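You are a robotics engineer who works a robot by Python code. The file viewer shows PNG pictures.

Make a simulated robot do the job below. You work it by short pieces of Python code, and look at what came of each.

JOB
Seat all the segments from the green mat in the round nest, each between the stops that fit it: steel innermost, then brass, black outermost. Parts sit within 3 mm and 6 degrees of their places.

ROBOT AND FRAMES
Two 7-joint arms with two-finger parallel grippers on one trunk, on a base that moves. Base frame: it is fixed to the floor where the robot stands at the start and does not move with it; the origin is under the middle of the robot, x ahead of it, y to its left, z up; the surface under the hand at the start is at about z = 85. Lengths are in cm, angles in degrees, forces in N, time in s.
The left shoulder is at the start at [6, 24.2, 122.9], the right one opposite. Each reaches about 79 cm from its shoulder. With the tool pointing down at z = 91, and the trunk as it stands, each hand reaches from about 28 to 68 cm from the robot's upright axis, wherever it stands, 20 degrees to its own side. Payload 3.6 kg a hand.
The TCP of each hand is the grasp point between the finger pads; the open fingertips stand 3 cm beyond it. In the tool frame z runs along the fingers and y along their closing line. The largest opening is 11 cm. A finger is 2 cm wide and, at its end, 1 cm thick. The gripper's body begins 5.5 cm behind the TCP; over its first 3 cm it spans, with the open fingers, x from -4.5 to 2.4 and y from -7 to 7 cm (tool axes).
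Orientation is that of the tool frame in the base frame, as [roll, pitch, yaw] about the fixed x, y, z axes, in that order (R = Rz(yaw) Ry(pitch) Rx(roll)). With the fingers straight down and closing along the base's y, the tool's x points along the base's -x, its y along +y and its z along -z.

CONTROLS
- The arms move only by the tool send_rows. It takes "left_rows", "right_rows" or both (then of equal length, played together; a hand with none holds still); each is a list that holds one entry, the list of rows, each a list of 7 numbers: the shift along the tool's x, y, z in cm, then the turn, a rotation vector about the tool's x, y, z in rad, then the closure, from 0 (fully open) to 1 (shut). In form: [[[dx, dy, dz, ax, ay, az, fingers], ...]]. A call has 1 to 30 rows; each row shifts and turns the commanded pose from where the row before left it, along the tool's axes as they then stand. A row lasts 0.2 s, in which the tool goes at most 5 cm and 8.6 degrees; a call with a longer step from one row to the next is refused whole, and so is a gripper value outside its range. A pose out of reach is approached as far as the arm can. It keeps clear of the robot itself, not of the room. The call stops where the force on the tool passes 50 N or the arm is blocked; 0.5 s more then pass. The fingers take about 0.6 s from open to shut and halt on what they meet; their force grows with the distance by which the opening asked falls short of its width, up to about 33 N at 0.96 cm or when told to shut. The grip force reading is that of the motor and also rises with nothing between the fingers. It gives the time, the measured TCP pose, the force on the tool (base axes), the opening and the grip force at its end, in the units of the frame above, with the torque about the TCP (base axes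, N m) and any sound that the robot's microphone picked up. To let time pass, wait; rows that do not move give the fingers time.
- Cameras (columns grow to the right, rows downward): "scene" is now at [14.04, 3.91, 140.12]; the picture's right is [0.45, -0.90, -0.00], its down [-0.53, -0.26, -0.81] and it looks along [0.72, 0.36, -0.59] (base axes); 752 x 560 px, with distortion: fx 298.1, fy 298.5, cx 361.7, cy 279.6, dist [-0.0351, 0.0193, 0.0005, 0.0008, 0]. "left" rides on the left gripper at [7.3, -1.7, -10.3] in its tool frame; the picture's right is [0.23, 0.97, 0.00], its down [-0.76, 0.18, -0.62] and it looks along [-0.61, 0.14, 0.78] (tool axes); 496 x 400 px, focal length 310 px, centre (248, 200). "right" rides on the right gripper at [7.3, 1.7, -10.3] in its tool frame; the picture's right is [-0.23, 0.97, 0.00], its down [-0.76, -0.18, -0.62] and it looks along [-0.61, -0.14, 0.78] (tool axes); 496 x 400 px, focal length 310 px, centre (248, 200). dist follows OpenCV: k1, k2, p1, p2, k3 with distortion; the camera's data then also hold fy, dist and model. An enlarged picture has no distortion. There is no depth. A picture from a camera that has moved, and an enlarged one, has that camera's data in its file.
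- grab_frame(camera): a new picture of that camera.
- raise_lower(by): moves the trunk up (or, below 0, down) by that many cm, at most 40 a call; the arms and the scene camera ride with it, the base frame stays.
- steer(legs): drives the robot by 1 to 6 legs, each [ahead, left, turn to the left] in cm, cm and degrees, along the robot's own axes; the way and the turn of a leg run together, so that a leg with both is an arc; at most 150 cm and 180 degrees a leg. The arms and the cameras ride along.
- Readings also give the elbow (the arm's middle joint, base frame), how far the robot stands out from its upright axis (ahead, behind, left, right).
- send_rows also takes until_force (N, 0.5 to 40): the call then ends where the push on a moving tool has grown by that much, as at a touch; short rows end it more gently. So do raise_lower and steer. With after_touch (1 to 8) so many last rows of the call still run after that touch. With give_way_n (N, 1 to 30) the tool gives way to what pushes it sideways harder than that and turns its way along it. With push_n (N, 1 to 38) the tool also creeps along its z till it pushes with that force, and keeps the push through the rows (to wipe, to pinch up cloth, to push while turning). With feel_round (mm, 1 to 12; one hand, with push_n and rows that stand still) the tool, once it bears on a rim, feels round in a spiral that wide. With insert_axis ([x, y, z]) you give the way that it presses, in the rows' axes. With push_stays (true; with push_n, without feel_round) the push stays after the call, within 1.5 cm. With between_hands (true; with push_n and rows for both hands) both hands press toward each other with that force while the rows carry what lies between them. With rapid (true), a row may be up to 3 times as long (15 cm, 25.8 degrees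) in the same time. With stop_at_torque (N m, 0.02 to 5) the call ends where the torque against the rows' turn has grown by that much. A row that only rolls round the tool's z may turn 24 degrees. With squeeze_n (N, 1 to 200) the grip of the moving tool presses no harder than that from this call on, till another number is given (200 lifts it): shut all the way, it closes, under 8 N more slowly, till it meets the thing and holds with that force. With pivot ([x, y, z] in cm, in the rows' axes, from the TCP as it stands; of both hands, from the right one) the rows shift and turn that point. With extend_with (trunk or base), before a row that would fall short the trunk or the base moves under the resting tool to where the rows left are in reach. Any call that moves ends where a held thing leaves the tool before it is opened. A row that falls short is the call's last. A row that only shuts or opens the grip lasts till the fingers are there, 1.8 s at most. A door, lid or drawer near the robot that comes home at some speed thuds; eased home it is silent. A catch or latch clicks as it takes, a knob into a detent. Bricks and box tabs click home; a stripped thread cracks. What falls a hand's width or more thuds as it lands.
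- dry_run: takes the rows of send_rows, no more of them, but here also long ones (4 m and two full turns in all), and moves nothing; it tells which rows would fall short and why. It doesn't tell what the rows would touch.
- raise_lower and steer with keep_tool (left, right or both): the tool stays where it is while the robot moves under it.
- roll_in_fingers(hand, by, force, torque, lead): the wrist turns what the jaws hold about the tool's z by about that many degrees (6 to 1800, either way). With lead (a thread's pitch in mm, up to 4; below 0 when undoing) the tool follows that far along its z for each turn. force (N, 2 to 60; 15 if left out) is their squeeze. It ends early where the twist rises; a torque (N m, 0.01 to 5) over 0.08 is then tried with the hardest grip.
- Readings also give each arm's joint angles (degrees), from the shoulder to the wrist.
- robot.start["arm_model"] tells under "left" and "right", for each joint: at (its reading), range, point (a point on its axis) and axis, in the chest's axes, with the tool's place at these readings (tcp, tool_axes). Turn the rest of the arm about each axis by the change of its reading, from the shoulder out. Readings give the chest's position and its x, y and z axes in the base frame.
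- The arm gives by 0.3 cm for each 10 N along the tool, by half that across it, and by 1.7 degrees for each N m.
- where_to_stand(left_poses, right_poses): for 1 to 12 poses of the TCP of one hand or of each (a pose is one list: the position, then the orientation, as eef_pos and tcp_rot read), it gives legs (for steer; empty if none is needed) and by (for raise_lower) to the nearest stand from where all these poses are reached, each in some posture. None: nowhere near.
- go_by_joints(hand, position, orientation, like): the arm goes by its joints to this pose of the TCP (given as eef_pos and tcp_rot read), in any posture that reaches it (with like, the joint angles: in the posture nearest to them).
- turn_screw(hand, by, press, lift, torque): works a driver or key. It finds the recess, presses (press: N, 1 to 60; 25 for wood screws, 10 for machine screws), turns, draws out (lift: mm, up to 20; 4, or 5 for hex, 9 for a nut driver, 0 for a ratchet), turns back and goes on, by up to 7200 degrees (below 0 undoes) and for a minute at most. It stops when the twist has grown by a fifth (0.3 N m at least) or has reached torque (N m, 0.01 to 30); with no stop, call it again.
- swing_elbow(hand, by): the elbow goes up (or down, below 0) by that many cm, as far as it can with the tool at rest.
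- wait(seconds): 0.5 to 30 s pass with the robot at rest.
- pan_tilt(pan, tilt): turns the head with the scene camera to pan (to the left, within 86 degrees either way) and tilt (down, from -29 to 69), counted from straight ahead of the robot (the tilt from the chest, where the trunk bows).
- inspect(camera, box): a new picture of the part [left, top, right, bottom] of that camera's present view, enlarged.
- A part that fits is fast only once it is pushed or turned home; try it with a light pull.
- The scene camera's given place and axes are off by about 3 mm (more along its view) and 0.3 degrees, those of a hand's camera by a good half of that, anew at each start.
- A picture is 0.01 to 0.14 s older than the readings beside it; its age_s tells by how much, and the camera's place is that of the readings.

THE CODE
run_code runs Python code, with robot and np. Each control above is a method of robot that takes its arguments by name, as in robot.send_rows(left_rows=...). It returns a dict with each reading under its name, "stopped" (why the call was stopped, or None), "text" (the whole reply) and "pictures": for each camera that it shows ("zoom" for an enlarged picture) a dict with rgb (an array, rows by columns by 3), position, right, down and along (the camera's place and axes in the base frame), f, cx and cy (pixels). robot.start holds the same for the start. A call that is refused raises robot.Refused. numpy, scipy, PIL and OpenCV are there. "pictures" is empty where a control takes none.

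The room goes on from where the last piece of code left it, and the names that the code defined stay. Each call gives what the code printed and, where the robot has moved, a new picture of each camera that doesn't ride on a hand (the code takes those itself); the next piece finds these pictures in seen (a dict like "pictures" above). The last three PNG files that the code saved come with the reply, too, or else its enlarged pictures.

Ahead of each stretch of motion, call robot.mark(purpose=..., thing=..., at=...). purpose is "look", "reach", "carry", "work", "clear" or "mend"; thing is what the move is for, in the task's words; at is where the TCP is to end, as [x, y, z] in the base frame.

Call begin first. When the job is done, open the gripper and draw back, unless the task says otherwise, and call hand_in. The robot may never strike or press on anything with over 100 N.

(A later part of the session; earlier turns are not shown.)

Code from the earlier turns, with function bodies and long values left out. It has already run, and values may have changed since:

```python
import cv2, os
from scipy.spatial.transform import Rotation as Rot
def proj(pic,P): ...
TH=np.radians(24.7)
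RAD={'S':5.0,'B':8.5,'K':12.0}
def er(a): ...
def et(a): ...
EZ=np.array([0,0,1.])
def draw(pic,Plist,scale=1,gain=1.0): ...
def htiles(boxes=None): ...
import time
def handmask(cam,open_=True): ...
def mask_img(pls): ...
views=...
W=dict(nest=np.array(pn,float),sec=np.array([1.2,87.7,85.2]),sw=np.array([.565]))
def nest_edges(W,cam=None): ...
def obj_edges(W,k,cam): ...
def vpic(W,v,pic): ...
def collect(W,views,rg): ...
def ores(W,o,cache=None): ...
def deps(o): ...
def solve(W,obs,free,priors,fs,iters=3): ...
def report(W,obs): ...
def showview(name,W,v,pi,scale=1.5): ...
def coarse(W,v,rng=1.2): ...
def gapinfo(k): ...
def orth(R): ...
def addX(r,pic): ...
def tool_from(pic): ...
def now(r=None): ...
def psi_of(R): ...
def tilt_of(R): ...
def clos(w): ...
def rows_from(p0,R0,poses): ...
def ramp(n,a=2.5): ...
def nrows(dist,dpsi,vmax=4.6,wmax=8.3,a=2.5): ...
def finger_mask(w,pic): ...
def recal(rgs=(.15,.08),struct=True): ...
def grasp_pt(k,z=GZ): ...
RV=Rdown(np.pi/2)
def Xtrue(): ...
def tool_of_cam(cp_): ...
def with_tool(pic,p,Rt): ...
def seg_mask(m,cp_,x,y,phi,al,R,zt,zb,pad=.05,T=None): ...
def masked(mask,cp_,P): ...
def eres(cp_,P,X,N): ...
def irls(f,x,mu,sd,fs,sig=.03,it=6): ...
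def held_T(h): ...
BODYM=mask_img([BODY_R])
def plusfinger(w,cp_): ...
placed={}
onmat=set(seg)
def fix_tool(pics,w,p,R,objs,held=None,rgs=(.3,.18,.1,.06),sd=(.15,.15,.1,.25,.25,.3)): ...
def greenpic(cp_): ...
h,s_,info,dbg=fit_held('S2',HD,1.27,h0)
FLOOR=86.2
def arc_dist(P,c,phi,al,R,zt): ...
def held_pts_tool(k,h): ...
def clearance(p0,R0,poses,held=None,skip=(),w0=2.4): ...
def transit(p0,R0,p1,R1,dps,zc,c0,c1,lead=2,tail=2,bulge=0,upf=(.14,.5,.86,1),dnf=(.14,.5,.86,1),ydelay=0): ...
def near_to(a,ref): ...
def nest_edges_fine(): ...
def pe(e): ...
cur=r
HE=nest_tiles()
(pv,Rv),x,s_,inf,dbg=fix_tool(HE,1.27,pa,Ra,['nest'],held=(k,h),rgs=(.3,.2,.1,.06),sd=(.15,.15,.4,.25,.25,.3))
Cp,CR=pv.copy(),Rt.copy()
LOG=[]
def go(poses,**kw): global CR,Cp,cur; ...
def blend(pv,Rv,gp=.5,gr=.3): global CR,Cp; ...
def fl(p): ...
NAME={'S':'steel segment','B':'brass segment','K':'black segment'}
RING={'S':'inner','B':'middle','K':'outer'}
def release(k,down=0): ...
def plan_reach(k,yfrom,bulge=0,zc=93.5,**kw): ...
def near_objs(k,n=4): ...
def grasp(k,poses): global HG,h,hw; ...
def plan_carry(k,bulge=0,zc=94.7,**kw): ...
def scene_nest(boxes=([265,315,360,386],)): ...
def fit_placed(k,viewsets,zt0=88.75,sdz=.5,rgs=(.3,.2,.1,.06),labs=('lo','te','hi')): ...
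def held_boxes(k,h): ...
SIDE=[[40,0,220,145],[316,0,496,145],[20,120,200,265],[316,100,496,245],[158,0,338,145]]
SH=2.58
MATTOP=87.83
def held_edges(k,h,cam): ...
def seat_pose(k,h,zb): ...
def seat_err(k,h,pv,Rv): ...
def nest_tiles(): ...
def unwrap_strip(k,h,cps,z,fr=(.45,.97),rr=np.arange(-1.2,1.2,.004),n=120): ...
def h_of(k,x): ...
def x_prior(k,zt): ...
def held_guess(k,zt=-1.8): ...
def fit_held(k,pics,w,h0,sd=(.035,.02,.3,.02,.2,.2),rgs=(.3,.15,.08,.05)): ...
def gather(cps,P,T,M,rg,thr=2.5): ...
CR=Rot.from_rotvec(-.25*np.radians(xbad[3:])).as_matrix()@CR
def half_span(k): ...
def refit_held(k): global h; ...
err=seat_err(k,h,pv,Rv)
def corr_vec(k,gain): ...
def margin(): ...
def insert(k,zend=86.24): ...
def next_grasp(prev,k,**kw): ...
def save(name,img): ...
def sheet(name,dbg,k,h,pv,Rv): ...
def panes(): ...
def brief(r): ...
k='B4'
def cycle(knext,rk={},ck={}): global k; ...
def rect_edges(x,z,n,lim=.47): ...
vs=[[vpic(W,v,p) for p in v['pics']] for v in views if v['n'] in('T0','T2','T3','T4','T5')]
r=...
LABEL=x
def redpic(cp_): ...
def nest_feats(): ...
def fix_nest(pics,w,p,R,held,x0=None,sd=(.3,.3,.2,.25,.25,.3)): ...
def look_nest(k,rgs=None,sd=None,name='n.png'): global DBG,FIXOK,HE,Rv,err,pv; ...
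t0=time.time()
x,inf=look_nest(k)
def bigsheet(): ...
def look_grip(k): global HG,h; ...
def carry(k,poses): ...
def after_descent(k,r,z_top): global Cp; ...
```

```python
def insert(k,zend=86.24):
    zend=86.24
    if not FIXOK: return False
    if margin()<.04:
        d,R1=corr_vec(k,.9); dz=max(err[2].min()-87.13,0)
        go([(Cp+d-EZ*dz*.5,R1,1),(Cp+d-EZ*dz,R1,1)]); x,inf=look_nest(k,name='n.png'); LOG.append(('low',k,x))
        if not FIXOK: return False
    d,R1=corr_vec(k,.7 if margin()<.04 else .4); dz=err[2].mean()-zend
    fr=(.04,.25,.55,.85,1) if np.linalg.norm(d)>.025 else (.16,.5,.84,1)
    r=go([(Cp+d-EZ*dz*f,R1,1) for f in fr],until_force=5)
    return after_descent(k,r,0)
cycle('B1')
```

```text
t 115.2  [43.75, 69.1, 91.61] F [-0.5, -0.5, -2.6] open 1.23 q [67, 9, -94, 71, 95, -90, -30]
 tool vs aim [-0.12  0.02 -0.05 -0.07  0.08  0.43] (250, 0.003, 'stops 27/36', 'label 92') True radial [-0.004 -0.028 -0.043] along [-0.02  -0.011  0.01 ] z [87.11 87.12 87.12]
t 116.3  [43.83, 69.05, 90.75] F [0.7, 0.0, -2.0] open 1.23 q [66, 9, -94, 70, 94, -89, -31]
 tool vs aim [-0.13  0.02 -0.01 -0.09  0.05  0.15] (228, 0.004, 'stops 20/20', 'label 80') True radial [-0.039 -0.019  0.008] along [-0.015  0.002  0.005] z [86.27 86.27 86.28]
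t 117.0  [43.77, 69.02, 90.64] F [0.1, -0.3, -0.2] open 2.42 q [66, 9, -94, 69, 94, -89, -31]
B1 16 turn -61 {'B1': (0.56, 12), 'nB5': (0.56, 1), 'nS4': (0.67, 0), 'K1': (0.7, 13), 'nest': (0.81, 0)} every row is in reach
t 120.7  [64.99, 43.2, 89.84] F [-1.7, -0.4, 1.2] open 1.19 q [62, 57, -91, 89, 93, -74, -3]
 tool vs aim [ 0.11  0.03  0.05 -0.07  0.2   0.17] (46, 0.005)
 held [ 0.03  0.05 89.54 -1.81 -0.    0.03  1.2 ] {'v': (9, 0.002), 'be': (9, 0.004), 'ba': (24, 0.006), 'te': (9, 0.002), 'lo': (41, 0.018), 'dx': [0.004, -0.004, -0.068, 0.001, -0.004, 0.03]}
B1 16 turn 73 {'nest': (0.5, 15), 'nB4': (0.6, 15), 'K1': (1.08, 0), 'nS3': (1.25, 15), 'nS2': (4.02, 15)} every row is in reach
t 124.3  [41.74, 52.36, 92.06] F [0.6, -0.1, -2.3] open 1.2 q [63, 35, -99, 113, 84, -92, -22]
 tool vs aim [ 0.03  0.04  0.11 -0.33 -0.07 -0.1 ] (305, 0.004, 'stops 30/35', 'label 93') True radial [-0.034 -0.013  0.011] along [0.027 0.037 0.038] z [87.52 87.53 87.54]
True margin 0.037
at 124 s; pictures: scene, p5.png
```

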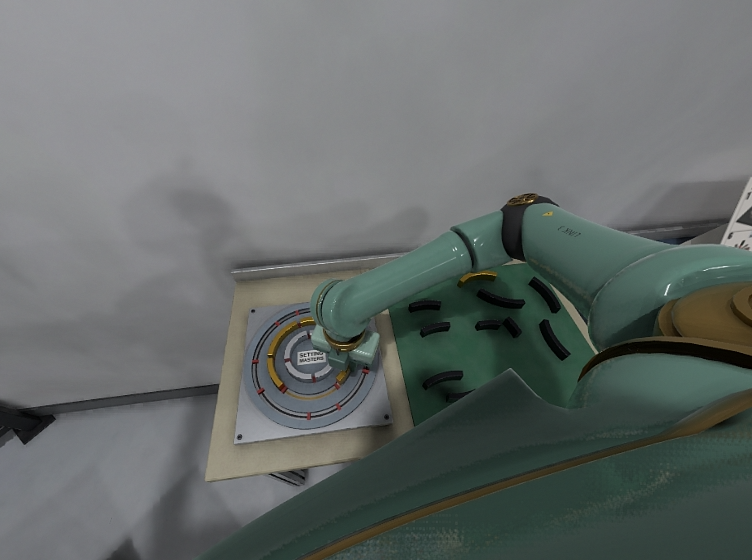

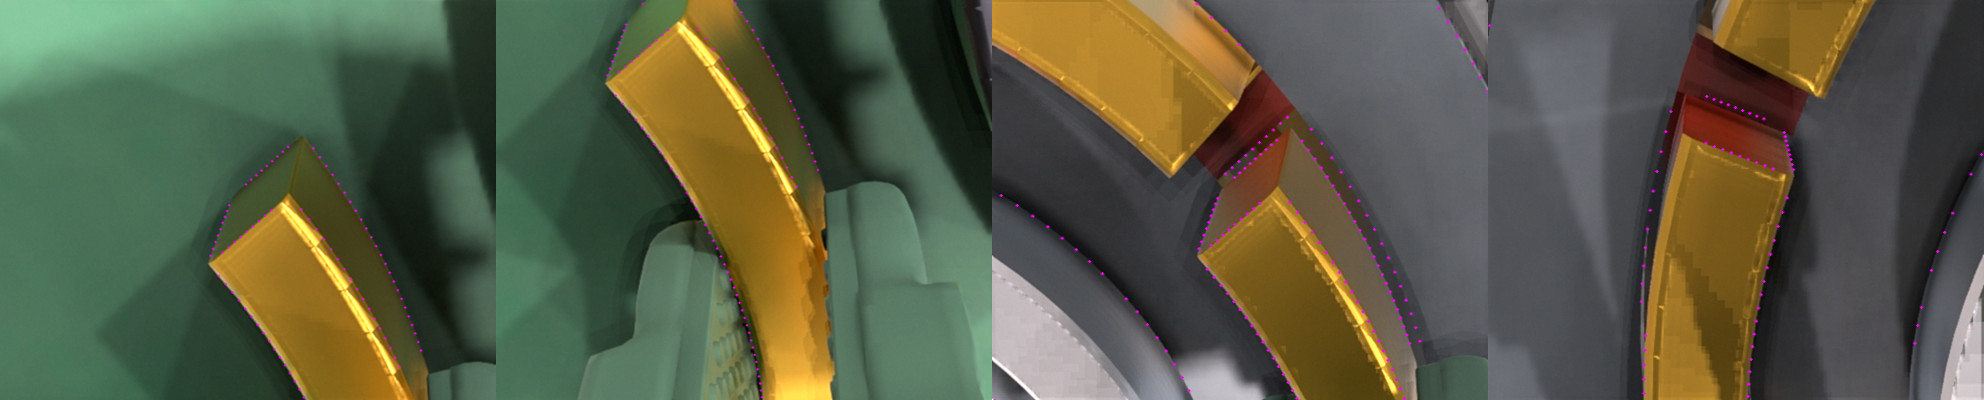

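```python
cycle('B2')
```

```text
t 125.0  [41.72, 52.36, 91.47] F [0.3, 1.2, -2.4] open 1.2 q [63, 35, -99, 113, 83, -92, -23]
 tool vs aim [ 0.06 -0.    0.02 -0.35 -0.06 -0.15] (272, 0.005, 'stops 28/28', 'label 91') True radial [0.013 0.041 0.061] along [0.045 0.033 0.01 ] z [87.03 87.04 87.04]
t 126.3  [41.72, 52.55, 90.74] F [-0.4, -0.6, -1.1] open 1.2 q [62, 35, -99, 111, 82, -91, -23]
 tool vs aim [ 0.02  0.06  0.06 -0.35 -0.01 -0.24] (273, 0.005, 'stops 20/20', 'label 90') True radial [-0.034 -0.05  -0.057] along [-0.059 -0.04  -0.016] z [86.28 86.29 86.29]
t 126.9  [41.67, 52.33, 90.69] F [-0.1, -0.2, -0.3] open 2.43 q [62, 35, -99, 111, 82, -91, -23]
B2 18 turn -59 {'nB1': (0.5, 0), 'B2': (0.56, 14), 'nS3': (0.6, 0), 'nest': (0.79, 0), 'wall': (1.34, 13)} every row is in reach
t 131.1  [75.76, 28.51, 89.64] F [-1.3, -0.7, 0.2] open 1.23 q [60, 68, -91, 71, 106, -66, -53]
 tool vs aim [ 0.12  0.    0.06 -0.   -0.08  0.13] (40, 0.004)
 held [  0.03  -0.02 270.4   -1.82  -0.    -0.01   1.2 ] {'be': (9, 0.009), 'lo': (49, 0.021), 'te': (9, 0.002), 'v': (9, 0.002), 'dx': [0.012, 0.002, 0.059, 0.002, -0.0, -0.008]}
B2 27 turn 171 {'nest': (0.5, 26), 'nB6': (0.6, 26), 'nB1': (0.6, 26), 'nS1': (1.28, 26), 'wall': (1.34, 0)} every row is in reach
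t 136.9  [34.1, 57.61, 91.96] F [1.6, 0.9, -3.2] open 1.21 q [64, 19, -101, 106, 86, -96, -123]
 tool vs aim [ 0.08 -0.09 -0.01 -0.06  0.01  0.18] (260, 0.003, 'stops 27/30', 'label 96') True radial [-0.089 -0.04   0.025] along [0.079 0.121 0.126] z [87.4  87.41 87.41]
True margin -0.051
at 137 s; pictures: scene, p6.png
```

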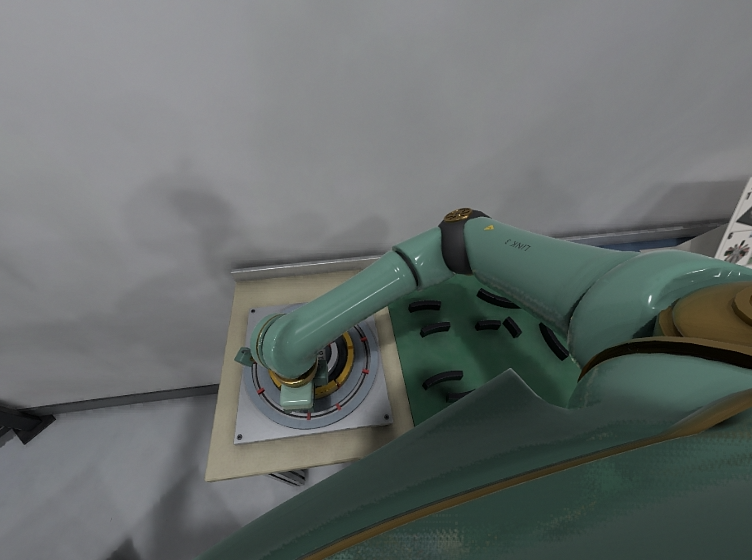

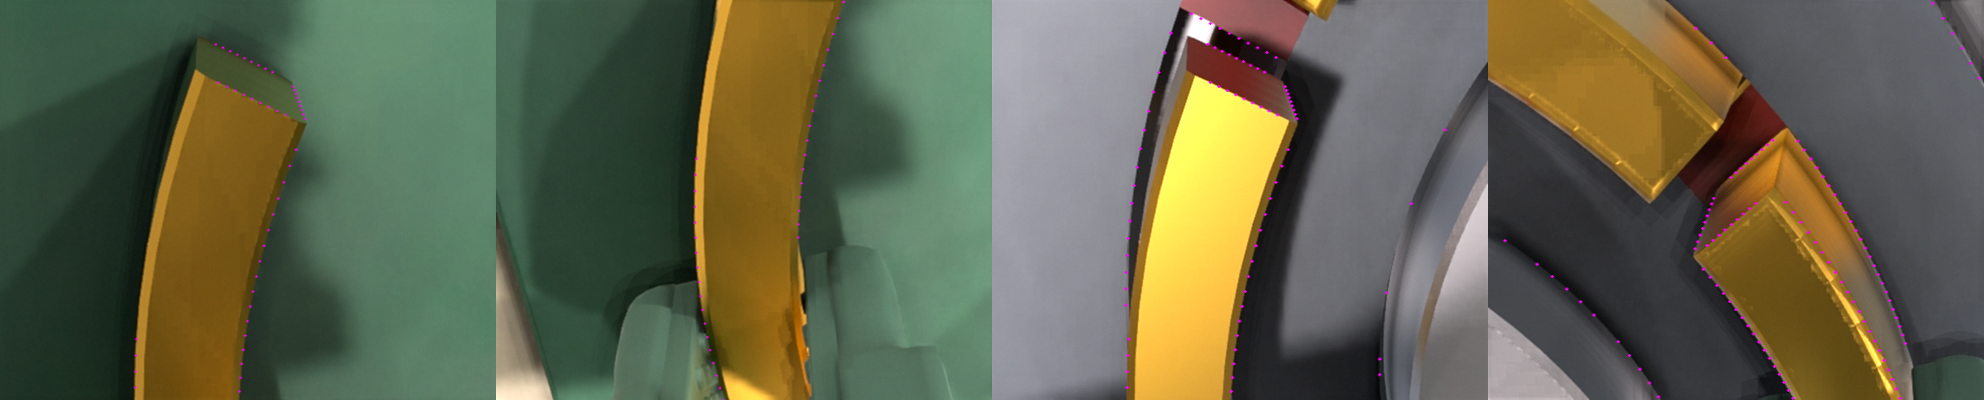

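```python
def insert(k,zend=86.24):
    zend=86.24
    if not FIXOK: return False
    if margin()<.035:
        d,R1=corr_vec(k,.9); dz=max(err[2].min()-87.17,0)
        go([(Cp+d-EZ*dz*.5,R1,1),(Cp+d-EZ*dz,R1,1)]); x,inf=look_nest(k,name='n.png'); LOG.append(('low',k,x))
        if not FIXOK: return False
    d,R1=corr_vec(k,.7 if margin()<.04 else .4); dz=err[2].mean()-zend
    fr=(.04,.25,.55,.85,1) if np.linalg.norm(d)>.025 else (.16,.5,.84,1)
    r=go([(Cp+d-EZ*dz*f,R1,1) for f in fr],until_force=5)
    return after_descent(k,r,0)
cycle('K3',rk=dict(bulge=2),ck=dict(bulge=2))
```

```text
t 137.6  [33.76, 57.86, 91.61] F [0.2, -0.1, -2.5] open 1.21 q [63, 18, -101, 106, 86, -96, -123]
 tool vs aim [ 0.01 -0.09  0.02 -0.06  0.04  0.33] (244, 0.004, 'stops 30/32', 'label 96') True radial [0.074 0.065 0.03 ] along [ 0.03  -0.015 -0.046] z [87.21 87.21 87.22]
t 139.0  [33.83, 57.82, 90.65] F [0.3, -0.9, -2.7] open 1.21 q [62, 18, -101, 105, 84, -94, -124]
 tool vs aim [ 0.06 -0.14  0.04 -0.07  0.05  0.31] (246, 0.003, 'stops 16/18', 'label 96') True radial [-0.033 -0.015  0.009] along [0.039 0.055 0.057] z [86.25 86.26 86.26]
t 139.6  [33.92, 57.88, 90.69] F [-0.5, -0.3, 1.2] open 2.43 q [62, 18, -101, 105, 84, -94, -125]
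K3 15 turn 12 {'nB2': (0.56, 1), 'K3': (0.58, 12), 'nS1': (0.67, 1), 'nest': (0.78, 0), 'nS3': (0.79, 0)} every row is in reach
t 143.1  [45.83, 33.25, 89.7] F [-0.3, -0.6, -0.6] open 1.2 q [55, 69, -108, 130, 62, -74, -161]
 tool vs aim [ 0.06 -0.05  0.03 -0.06 -0.12 -0.17] (74, 0.005)
 held [-0.05  0.05 90.05 -1.8  -0.02  0.03  1.2 ] {'v': (9, 0.019), 'be': (9, 0.01), 'ba': (23, 0.017), 'te': (9, 0.002), 'lo': (50, 0.012), 'dx': [-0.001, 0.006, 0.01, -0.001, -0.024, 0.032]}
K3 24 turn -142 {'nest': (0.5, 23), 'nB1': (1.25, 23), 'K4': (1.58, 0), 'nB2': (1.71, 23), 'nS3': (4.65, 23)} every row is in reach
t 148.3  [37.84, 49.58, 91.72] F [1.0, 0.2, -2.4] open 1.2 q [56, 36, -97, 121, 80, -99, 4]
 tool vs aim [ 0.02  0.1  -0.    0.01  0.1  -0.13] (162, 0.004, 'stops 20/20', 'label 50') True radial [-0.093 -0.099 -0.092] along [-0.059 -0.025  0.009] z [87.42 87.42 87.41]
True margin 0.001
at 148 s; pictures: scene, p7.png
```

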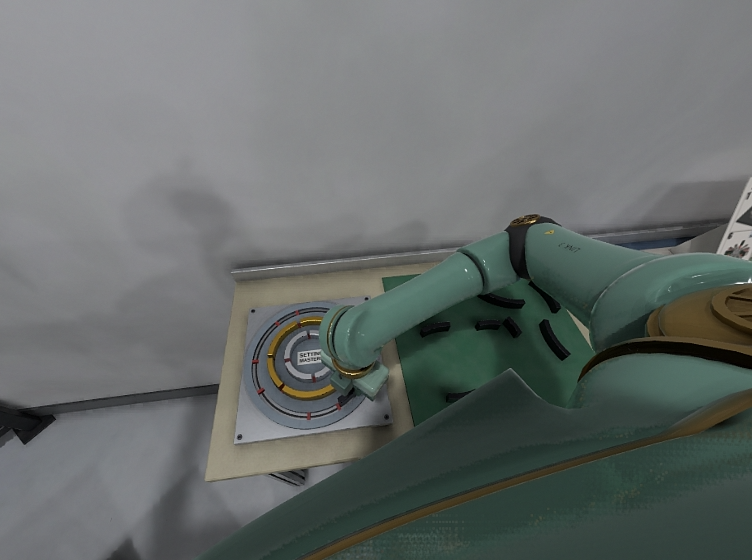

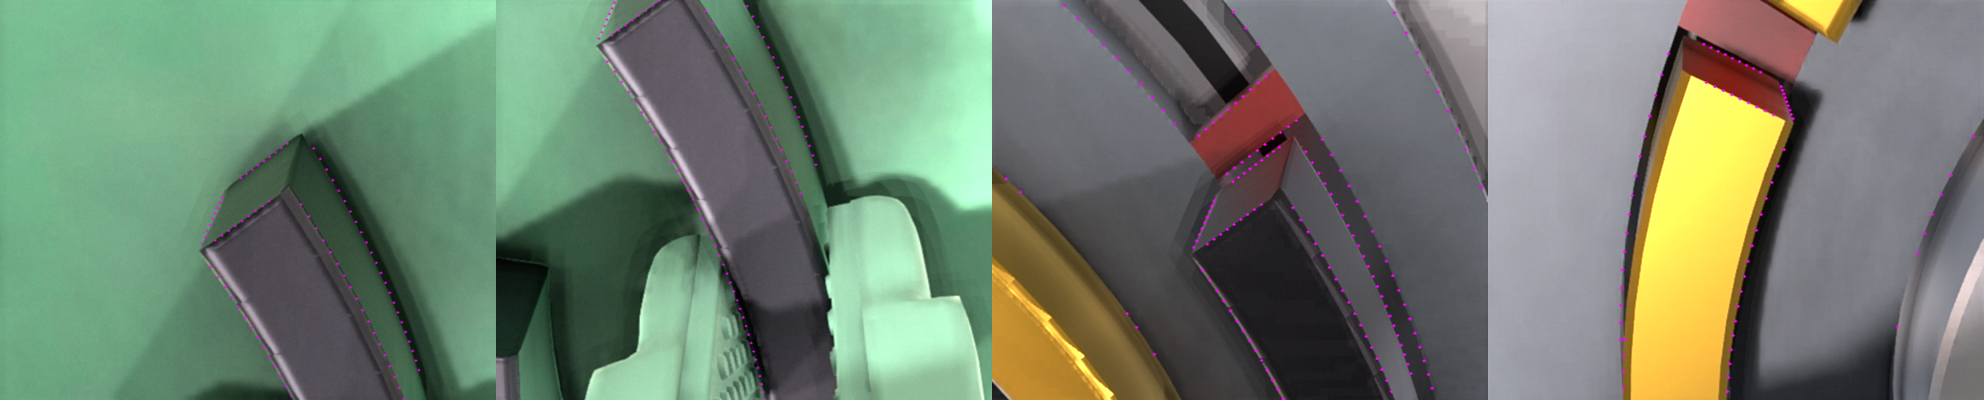

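```python
cycle('K2')
```

```text
t 148.9  [37.87, 49.51, 91.52] F [-0.3, -1.0, -2.6] open 1.2 q [56, 36, -97, 120, 80, -98, 4]
 tool vs aim [ 0.02  0.12  0.02  0.01  0.05 -0.11] (157, 0.003, 'stops 20/20', 'label 42') True radial [-0.029 -0.024 -0.017] along [-0.015 -0.005  0.002] z [87.2 87.2 87.2]
t 150.0  [37.87, 49.53, 90.63] F [0.5, 0.5, -1.7] open 1.2 q [55, 36, -97, 119, 78, -97, 3]
 tool vs aim [ 0.03  0.05  0.03  0.02  0.05 -0.06] (132, 0.002, 'stops 10/10', 'label 35') True radial [0.019 0.037 0.05 ] along [0.043 0.033 0.018] z [86.25 86.25 86.25]
t 150.5  [37.83, 49.43, 90.58] F [-0.8, -0.8, 0.1] open 2.41 q [55, 36, -97, 119, 78, -97, 3]
K2 14 turn -38 {'nK3': (0.54, 0), 'K2': (0.58, 11), 'nB1': (0.71, 0), 'nest': (0.76, 0), 'nB2': (1.3, 1)} every row is in reach
t 153.8  [56.94, 36.48, 89.62] F [-0.1, -0.6, 0.2] open 1.2 q [51, 68, -89, 112, 80, -73, -6]
 tool vs aim [-0.02  0.04 -0.01 -0.05  0.11  0.04] (77, 0.004)
 held [ -0.04  -0.02 270.07  -1.78   0.     0.09   1.2 ] {'be': (9, 0.006), 'lo': (60, 0.007), 'te': (9, 0.009), 'v': (18, 0.005), 'dx': [-0.016, -0.017, 0.015, 0.001, 0.005, 0.085]}
K2 19 turn -102 {'nest': (0.49, 18), 'nK3': (0.61, 17), 'nB1': (1.28, 18), 'nB4': (1.38, 18), 'K1': (3.37, 0)} every row is in reach
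t 157.9  [46.0, 49.51, 91.77] F [-0.5, -0.8, -1.4] open 1.2 q [56, 44, -90, 114, 83, -93, 126]
 tool vs aim [-0.03  0.02 -0.02  0.01  0.02  0.17] (110, 0.003, 'stops 10/10', 'label 44') True radial [-0.009 -0.027 -0.042] along [-0.029 -0.023 -0.014] z [87.41 87.4  87.4 ]
True margin 0.046
at 158 s; pictures: scene, p8.png
```

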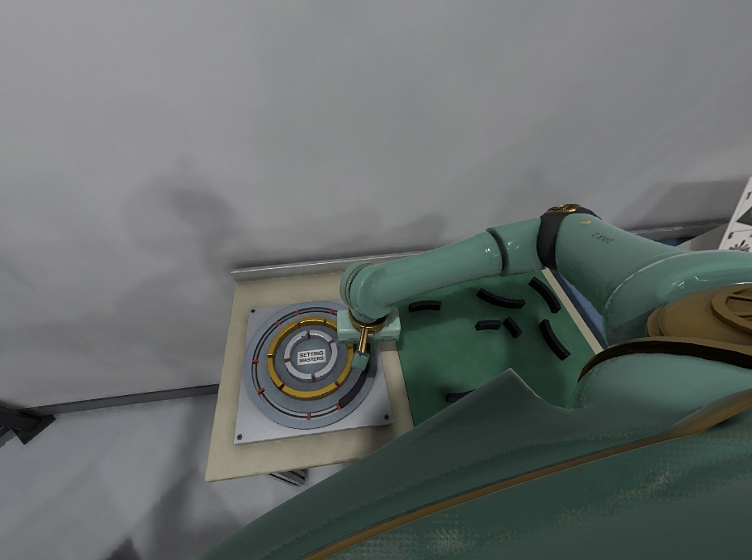

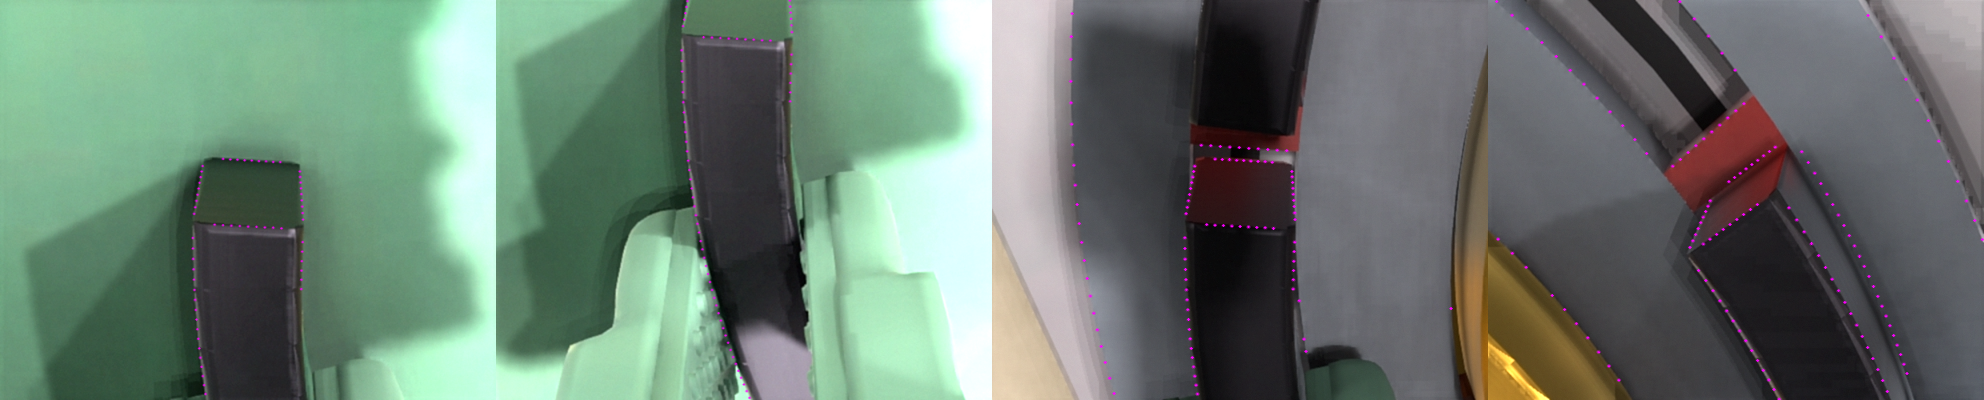

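```python
cycle('K9')
```

```text
t 159.0  [46.13, 49.59, 90.53] F [-0.8, -0.4, -0.8] open 1.2 q [55, 43, -90, 112, 82, -92, 126]
 tool vs aim [ 0.1   0.02 -0.07 -0.19  0.02 -0.04] (84, 0.004, 'stops 0/0', 'label 34') True radial [-0.006  0.037  0.077] along [0.108 0.104 0.087] z [86.19 86.18 86.17]
t 159.6  [46.15, 49.6, 90.49] F [0.1, -0.4, -0.4] open 2.36 q [55, 44, -90, 112, 82, -92, 125]
K9 18 turn 8 {'nK2': (0.54, 0), 'K9': (0.58, 15), 'nB1': (0.7, 1), 'nest': (0.71, 0), 'nB4': (0.8, 0)} every row is in reach
t 164.0  [61.5, 10.46, 89.82] F [-0.2, -0.1, 0.5] open 1.22 q [41, 99, -98, 103, 90, -35, 34]
 tool vs aim [-0.12 -0.1   0.04  0.21 -0.14  0.01] (68, 0.005)
 held [-0.1   0.04 90.34 -1.81 -0.02  0.01  1.2 ] {'ba': (23, 0.031), 'lo': (44, 0.025), 'te': (9, 0.014), 'dx': [0.008, -0.006, 0.071, 0.002, -0.019, 0.007]}
K9 21 turn -31 {'nest': (0.5, 20), 'nB5': (1.26, 20), 'nB6': (1.59, 17), 'nS2': (1.69, 15), 'nS4': (1.69, 15)} every row is in reach
t 168.6  [42.29, 72.62, 91.89] F [0.4, -0.8, -2.9] open 1.22 q [64, 1, -85, 60, 91, -94, 136]
 tool vs aim [ 0.01 -0.03 -0.04  0.04 -0.1   0.25] (169, 0.004, 'stops 21/21', 'label 47') True radial [ 0.002 -0.026 -0.051] along [-0.023 -0.019 -0.004] z [87.38 87.38 87.37]
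True margin 0.049
at 169 s; pictures: scene, p9.png
```

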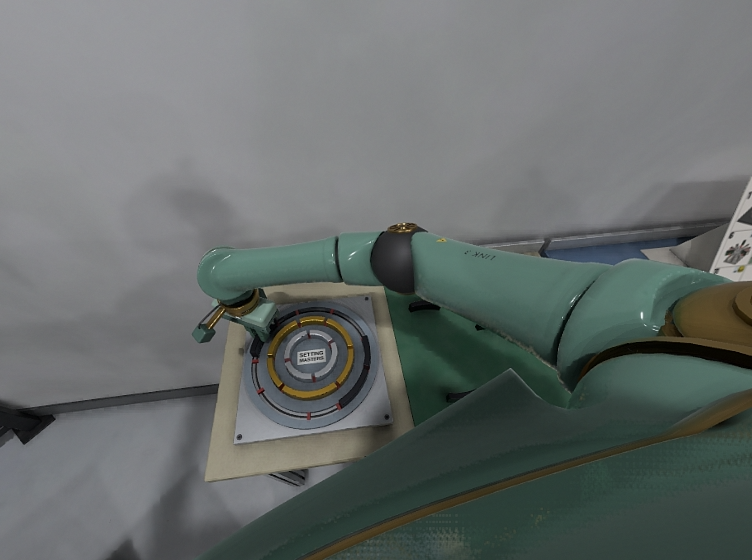

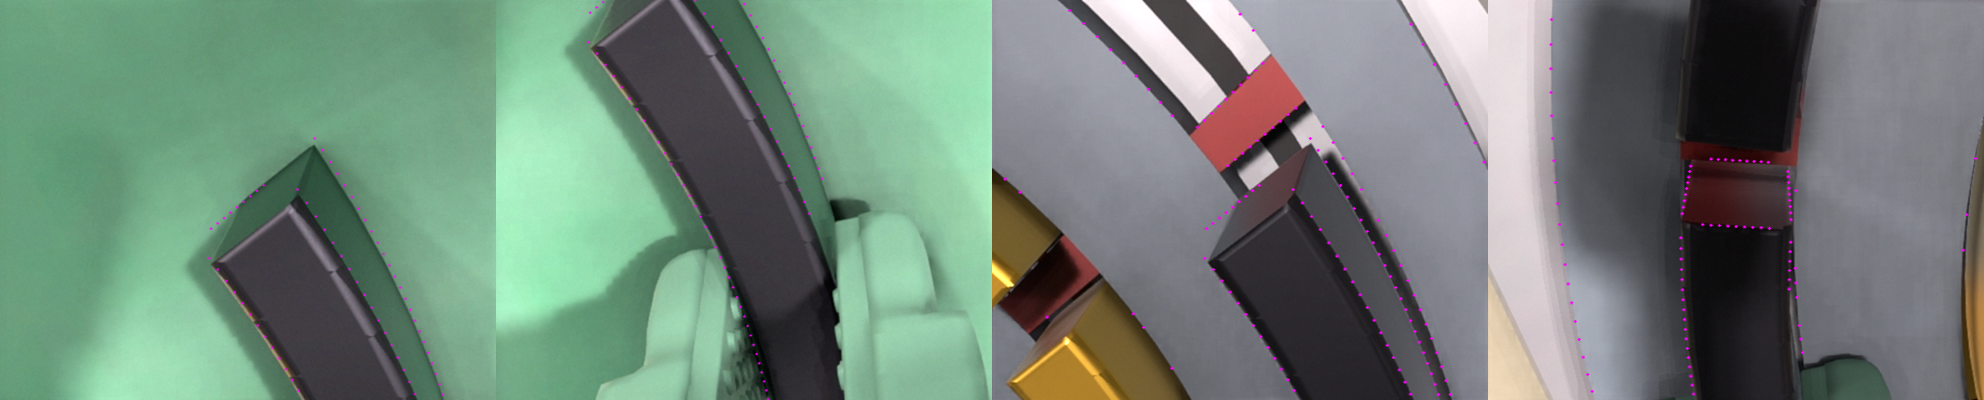

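```python
def edge_score(cps,P,T):
    sc=np.zeros(len(P)); used=np.zeros(len(P),bool)
    for c_ in cps:
        if 'gx' not in c_:
            g=cv2.GaussianBlur(c_['g'],(0,0),1.); c_['gx']=cv2.Sobel(g,cv2.CV_32F,1,0)/8; c_['gy']=cv2.Sobel(g,cv2.CV_32F,0,1)/8
        q=proj(c_,P); t=proj(c_,P+.01*T)-q; t/=np.linalg.norm(t,axis=1)[:,None]; ins=((q>3)&(q<[492,396])).all(1)&~used; used|=ins
        u,v=np.round(q[ins]).astype(int).T; sc[ins]=np.linalg.norm(-c_['gx'][v,u]*t[ins,1][:,None]+c_['gy'][v,u]*t[ins,0][:,None],axis=1)
    return sc
def fit_held(k,pics,w,h0,sd=(.035,.02,.3,.02,.2,.2),rgs=(.08,.06,.05)):
    cps=[with_tool(p,np.zeros(3),RV) for p in pics]; cam=cps[0]['position']; mask=finger_mask(w,pics[0]); mu=x_prior(k,h0[3]); x=mu.copy()
    gps=[greenpic(c_) for c_ in cps]; pf_=plusfinger(w,cps[0])|BODYM; ss=np.arange(-.5,.51,.015); S=[]
    for s in ss:
        x[2]=s; P,T,M,L=held_edges(k,h_of(k,x),cam); near=P[:,0]<0; e=edge_score(cps,P[near],T[near]); Ln=L[near]; Mn=M[near]
        te=e[Ln=='te'].mean(); be=e[Ln=='be'].mean() if Mn[Ln=='be'].any() else te
        S.append(np.sqrt(te*be)+.15*(te+be))
    S=np.array(S); x[2]=ss[np.argmax(S)]; rival=S[abs(ss-x[2])>.12].max()/S.max()
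    for rg in rgs:
        P,T,M,L=held_edges(k,h_of(k,x),cam); free=masked(mask,cps[0],P)
        ok=M&(free|(np.isin(L,['lo'])&masked(pf_,cps[0],P)&((P[:,0]<1.5)|(P[:,1]>-.9))))
        ok&=~(np.isin(L,['te','be','v','ba'])&(P[:,0]>0))
        A_=np.isin(L,['lo']); B_=np.isin(L,['te','be','v','ba']); side=np.isin(L,['lo','near','ba'])
        i,X,N=[np.concatenate(a_) for a_ in zip(gather(gps,P,T,ok&A_,rg),gather(cps,P,T,ok&B_,rg))]
        sig=np.where(side[i],.12,.04)
        x,r,s_=irls(lambda x:eres(cps[0],held_edges(k,h_of(k,x),cam)[0][i],X,N),x,mu,sd,max(.03,rg/1.5),sig=sig)
    info={str(l):(int((L[i]==l).sum()),round(float(np.median(abs(r[L[i]==l]))),3)) for l in set(L[i])}; info['dx']=(x-mu).round(3).tolist(); info['rival']=round(float(rival),2)
    h=h_of(k,x); P,T,M,L=held_edges(k,h,cam)
    return h,s_,info,(cps,P[M&(ok|free|(L=='te'))])
h,s_,info,dbg=fit_held(k,HG[:3],hw,held_guess(k,h[3])); print(h.round(2),info)
save('g.png',np.hstack([draw(c_,[dbg[1]],1.25,2.2) for c_ in dbg[0]]))
x,inf=look_nest(k); panes()
```

```text
[ 0.18  0.04 88.97 -1.81 -0.05  0.1   1.2 ] {'v': (9, 0.007), 'be': (9, 0.013), 'ba': (22, 0.032), 'te': (9, 0.009), 'lo': (44, 0.024), 'dx': [0.008, -0.003, -0.215, 0.002, -0.047, 0.095], 'rival': 0.89}
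 tool vs aim [ 0.01 -0.03 -0.04  0.04 -0.1   0.24] (169, 0.004, 'stops 21/21', 'label 47') True radial [ 0.004 -0.023 -0.047] along [-0.306 -0.303 -0.289] z [87.38 87.38 87.38]
at 169 s; pictures: p10.png
```

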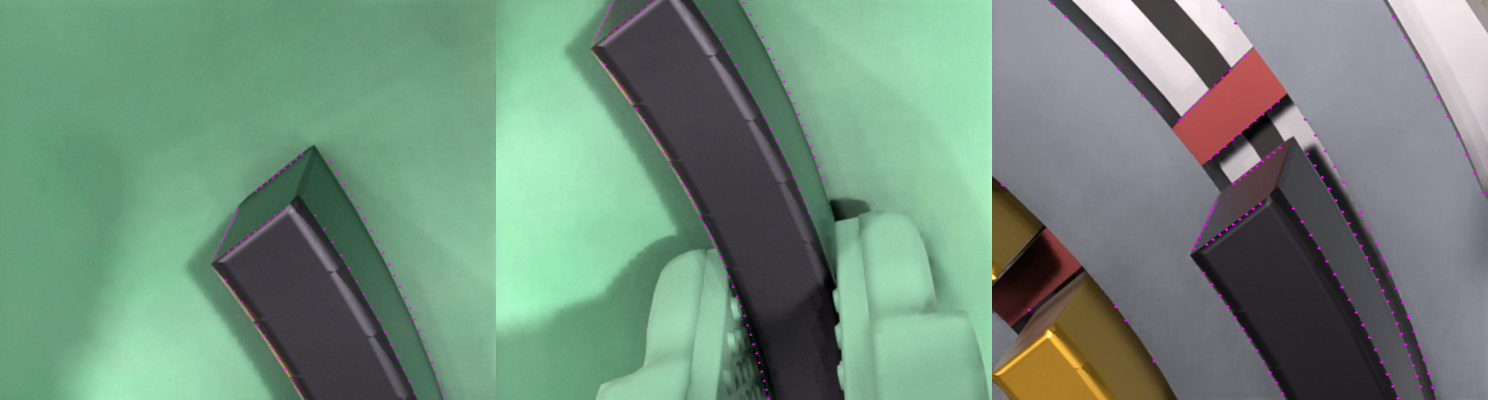

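```python
def fit_held(k,pics,w,h0,sd=(.035,.02,.3,.02,.2,.2),rgs=(.08,.06,.05)):
    cps=[with_tool(p,np.zeros(3),RV) for p in pics]; cam=cps[0]['position']; mask=finger_mask(w,pics[0]); mu=x_prior(k,h0[3]); x=mu.copy()
    gps=[greenpic(c_) for c_ in cps]; pf_=plusfinger(w,cps[0])|BODYM; ss=np.arange(-.45,.46,.015); S=[]
    for s in ss:
        x[2]=s; P,T,M,L=held_edges(k,h_of(k,x),cam); near=P[:,0]<0; e=edge_score(cps,P[near],T[near]); Ln=L[near]
        Pt=P[near][Ln=='te'][4]; nrm=np.cross(T[near][Ln=='te'][4],EZ); nrm*=-np.sign(nrm[0]); facing=(cam-Pt)@nrm/(cam[2]-Pt[2])
        te=e[Ln=='te'].mean(); be=e[Ln=='be'].mean() if facing>.02 else te
        S.append(np.sqrt(te*be)+.15*(te+be))
    S=np.array(S); x[2]=ss[np.argmax(S)]; rival=S[abs(ss-x[2])>.12].max()/S.max()
    for rg in rgs:
        P,T,M,L=held_edges(k,h_of(k,x),cam); free=masked(mask,cps[0],P)
        ok=M&(free|(np.isin(L,['lo'])&masked(pf_,cps[0],P)&((P[:,0]<1.5)|(P[:,1]>-.9))))
        ok&=~(np.isin(L,['te','be','v','ba'])&(P[:,0]>0))
        A_=np.isin(L,['lo']); B_=np.isin(L,['te','be','v','ba']); side=np.isin(L,['lo','near','ba'])
        i,X,N=[np.concatenate(a_) for a_ in zip(gather(gps,P,T,ok&A_,rg),gather(cps,P,T,ok&B_,rg))]
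        sig=np.where(side[i],.12,.04)
        x,r,s_=irls(lambda x:eres(cps[0],held_edges(k,h_of(k,x),cam)[0][i],X,N),x,mu,sd,max(.03,rg/1.5),sig=sig)
    info={str(l):(int((L[i]==l).sum()),round(float(np.median(abs(r[L[i]==l]))),3)) for l in set(L[i])}; info['dx']=(x-mu).round(3).tolist(); info['rival']=round(float(rival),2)
    h=h_of(k,x); P,T,M,L=held_edges(k,h,cam)
    return h,s_,info,(cps,P[M&(ok|free|(L=='te'))])
print(fit_held(k,HG[:3],hw,held_guess(k,h[3]))[2])
cycle('K8')
```

```text
{'v': (9, 0.006), 'be': (9, 0.013), 'ba': (22, 0.031), 'te': (9, 0.009), 'lo': (44, 0.024), 'dx': [0.008, -0.003, -0.215, 0.002, -0.047, 0.095], 'rival': 0.28}
t 169.3  [42.02, 72.93, 91.56] F [0.1, 0.6, -2.7] open 1.22 q [64, 0, -85, 59, 91, -94, 135]
 tool vs aim [ 0.03 -0.01 -0.09  0.03 -0.07 -0.07] (154, 0.003, 'stops 14/20', 'label 43') True radial [0.011 0.021 0.027] along [-0.037 -0.043 -0.053] z [87.12 87.12 87.12]
t 170.7  [41.98, 72.71, 90.78] F [-1.0, -0.2, -0.7] open 1.22 q [63, 0, -86, 58, 90, -93, 134]
 tool vs aim [ 0.05 -0.03 -0.05  0.01 -0.1  -0.1 ] (129, 0.004, 'stops 6/10', 'label 35') True radial [-0.006 -0.02  -0.031] along [-0.045 -0.04  -0.03 ] z [86.28 86.28 86.28]
t 171.3  [42.01, 72.68, 90.74] F [0.1, -0.4, 0.0] open 2.43 q [63, 0, -86, 58, 90, -93, 133]
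K8 24 turn 36 {'nK9': (0.55, 0), 'K8': (0.58, 21), 'nB5': (0.65, 0), 'nest': (0.82, 0), 'nS2': (1.75, 5)} every row is in reach
t 176.6  [74.79, 10.68, 89.76] F [0.2, 0.8, 0.2] open 1.19 q [38, 84, -81, 69, 119, -54, 3]
 tool vs aim [-0.04 -0.02 -0.01  0.02  0.02  0.01] (31, 0.006)
 held [  0.12   0.   270.66  -1.79   0.05   0.09   1.2 ] {'be': (9, 0.01), 'lo': (60, 0.012), 'te': (9, 0.021), 'v': (16, 0.002), 'dx': [0.017, 0.008, 0.139, 0.002, 0.046, 0.091], 'rival': 0.38}
K8 18 turn 29 {'nest': (0.49, 17), 'nK2': (0.61, 16), 'nB4': (1.3, 17), 'nB3': (2.38, 16), 'K7': (2.6, 6)} every row is in reach
t 180.7  [52.55, 55.42, 91.77] F [0.3, 0.7, -1.9] open 1.19 q [58, 38, -83, 96, 89, -94, 69]
 tool vs aim [ 0.01  0.07 -0.02 -0.03 -0.04 -0.02] (102, 0.003, 'stops 10/10', 'label 40') True radial [-0.042 -0.016  0.013] along [0.051 0.064 0.064] z [87.4  87.4  87.39]
True margin 0.011
at 181 s; pictures: scene, p11.png
```

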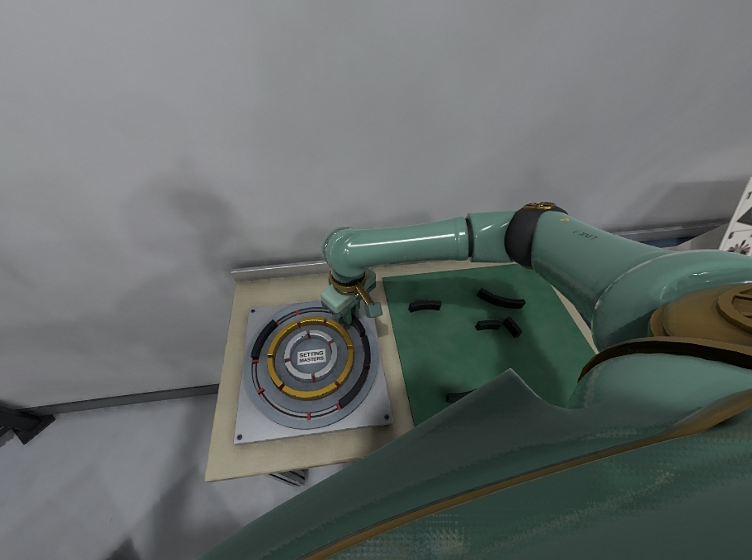

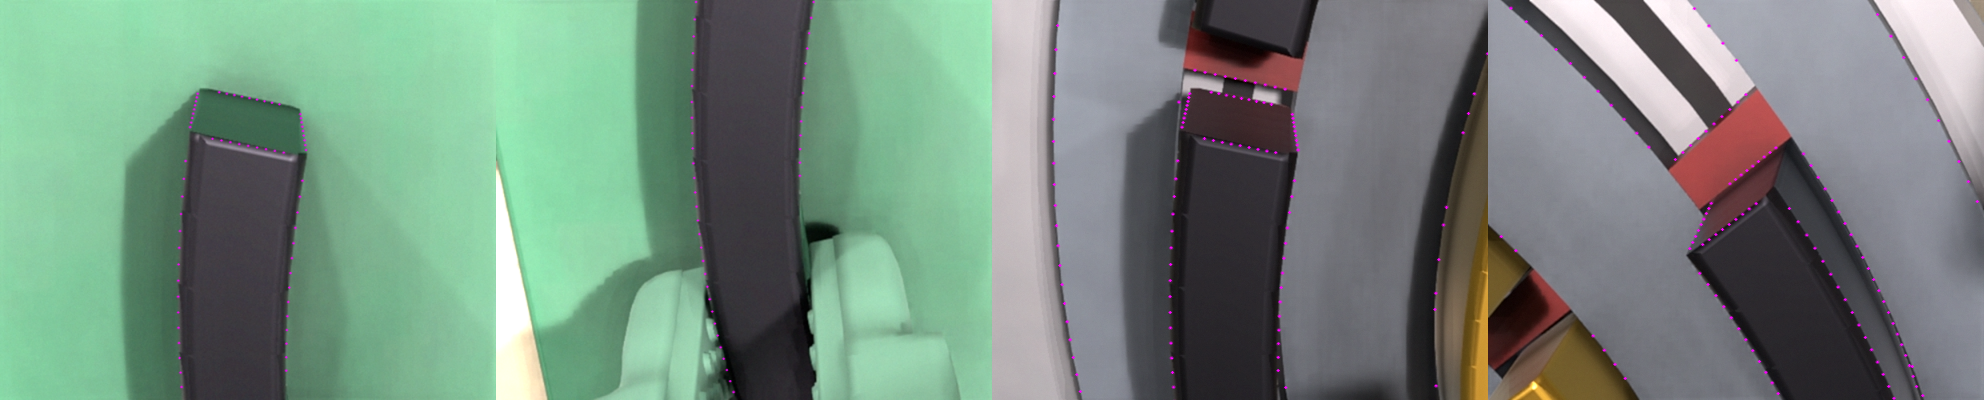

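```python
cycle('K7')
```

```text
t 181.5  [52.51, 55.41, 91.59] F [0.4, 0.0, -2.5] open 1.19 q [58, 38, -83, 95, 89, -93, 69]
 tool vs aim [ 0.01  0.03 -0.01 -0.04 -0.03 -0.02] (101, 0.003, 'stops 8/8', 'label 38') True radial [0.02  0.011 0.   ] along [-0.021 -0.028 -0.03 ] z [87.2  87.19 87.18]
t 182.7  [52.59, 55.44, 90.67] F [0.3, 0.0, -0.8] open 1.19 q [57, 37, -83, 94, 88, -92, 68]
 tool vs aim [ 0.05  0.    0.   -0.06 -0.03  0.06] (82, 0.003, 'stops 0/0', 'label 24') True radial [0.068 0.057 0.035] along [-0.001 -0.028 -0.047] z [86.27 86.26 86.25]
t 183.3  [52.44, 55.36, 90.66] F [-0.1, 0.4, -0.4] open 2.43 q [57, 37, -83, 94, 88, -92, 68]
K7 17 turn 24 {'nK8': (0.51, 0), 'K7': (0.58, 14), 'nB4': (0.74, 1), 'nest': (0.77, 0), 'K6': (2.15, 14)} every row is in reach
t 187.4  [69.04, 22.03, 89.68] F [0.6, -0.9, 1.0] open 1.21 q [41, 83, -79, 91, 97, -58, -15]
 tool vs aim [-0.03 -0.    0.    0.05  0.27  0.12] (111, 0.005)
 held [ 0.04  0.03 89.67 -1.78 -0.02  0.01  1.2 ] {'ba': (25, 0.022), 'lo': (41, 0.011), 'te': (9, 0.001), 'dx': [0.011, -0.01, -0.07, 0.002, -0.02, 0.011], 'rival': 0.23}
K7 19 turn -5 {'nest': (0.5, 18), 'nB2': (1.27, 18), 'nB6': (1.53, 15), 'nS3': (1.72, 13), 'nS1': (1.72, 14)} every row is in reach
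t 191.5  [29.92, 62.52, 91.7] F [-0.3, -0.3, -3.1] open 1.21 q [54, 8, -90, 96, 86, -107, 85]
 tool vs aim [-0.03  0.08 -0.13  0.06  0.06 -0.09] (166, 0.005, 'stops 13/21', 'label 58') True radial [0.065 0.043 0.011] along [-0.054 -0.08  -0.092] z [87.29 87.29 87.29]
True margin -0.017
at 192 s; pictures: scene, p12.png
```

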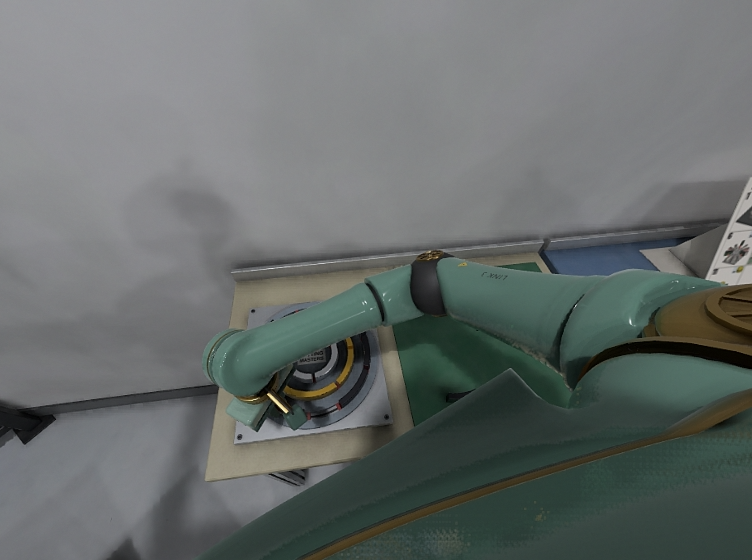

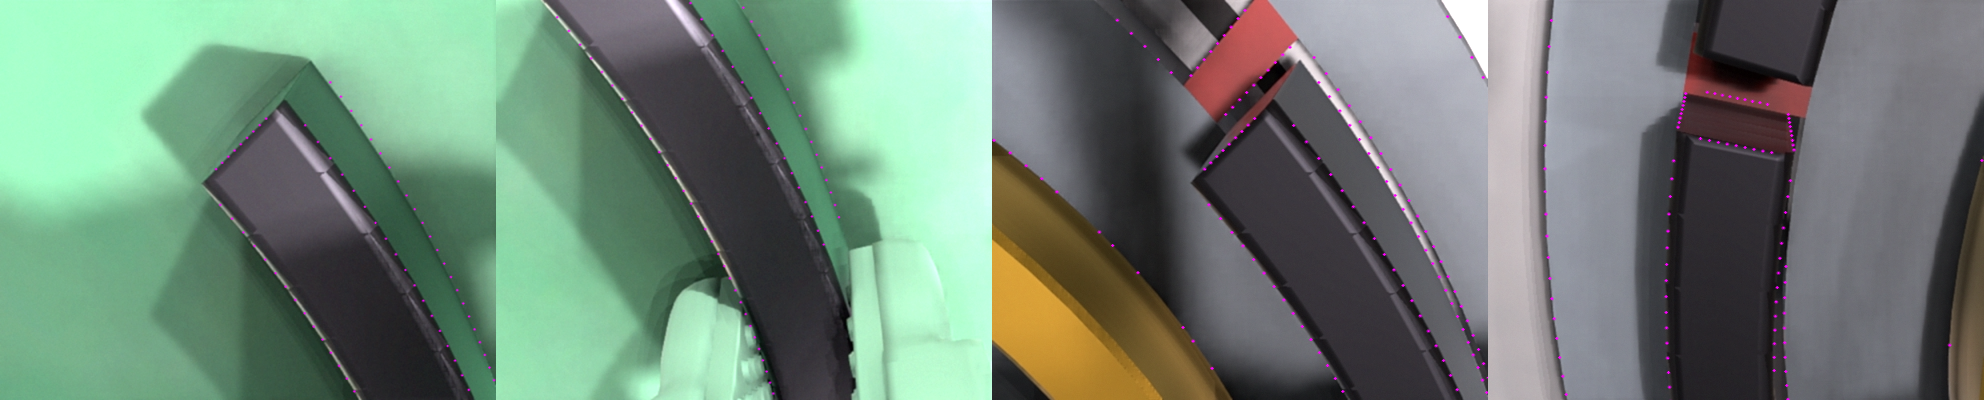

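```python
cycle('K4',rk=dict(bulge=6,zc=93.1),ck=dict(bulge=4,zc=94.3))
```

```text
t 192.2  [30.01, 62.41, 91.65] F [-0.1, -0.4, -2.0] open 1.21 q [54, 9, -90, 96, 86, -107, 85]
 tool vs aim [ 0.03  0.06 -0.13  0.03  0.08 -0.11] (167, 0.005, 'stops 6/11', 'label 59') True radial [-0.063 -0.056 -0.038] along [-0.022  0.006  0.028] z [87.17 87.17 87.17]
t 193.6  [29.99, 62.35, 90.82] F [0.9, 1.2, -1.6] open 1.21 q [53, 8, -90, 95, 84, -106, 84]
 tool vs aim [-0.02  0.06 -0.12  0.09 -0.03  0.  ] (129, 0.004, 'stops 13/13', 'label 54') True radial [0.025 0.03  0.028] along [ 0.017  0.004 -0.009] z [86.25 86.25 86.24]
t 194.4  [29.99, 62.39, 90.77] F [0.1, 0.3, -0.5] open 2.4 q [53, 8, -90, 95, 84, -106, 84]
K4 17 turn 33 {'nK7': (0.57, 1), 'K4': (0.58, 14), 'nB2': (0.69, 1), 'nest': (0.77, 0), 'nB6': (1.28, 0)} every row is in reach
t 198.3  [42.83, 28.84, 89.63] F [1.2, 0.2, 0.0] open 1.24 q [36, 76, -95, 136, 52, -75, 28]
numpy/_core/fromnumeric.py:3860: RuntimeWarning: Mean of empty slice.
  return _methods._mean(a, axis=axis, dtype=dtype,
numpy/_core/_methods.py:144: RuntimeWarning: invalid value encountered in scalar divide
  ret = ret.dtype.type(ret / rcount)
 tool vs aim [0. 0. 0. 0. 0. 0.] (0, nan)
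 held [-0.02  0.04 89.94 -1.81 -0.03  0.02  1.2 ] {'v': (9, 0.005), 'be': (9, 0.001), 'ba': (20, 0.028), 'te': (9, 0.004), 'lo': (57, 0.01), 'dx': [0.007, -0.004, -0.012, 0.001, -0.029, 0.016], 'rival': 0.29}
K4 16 turn -77 {'nest': (0.5, 15), 'nK9': (0.61, 14), 'nK7': (0.61, 14), 'nB6': (1.11, 12), 'nB5': (1.18, 12)} every row is in reach
t 202.1  [34.55, 70.27, 91.93] F [-0.7, 0.7, -2.1] open 1.24 q [58, 0, -85, 74, 87, -102, 112]
 tool vs aim [ 0.04  0.07 -0.01  0.01 -0.26  0.14] (148, 0.004, 'stops 10/10', 'label 46') True radial [ 0.048  0.02  -0.01 ] along [-0.078 -0.087 -0.088] z [87.42 87.41 87.4 ]
True margin -0.013
at 202 s; pictures: scene, p13.png
```

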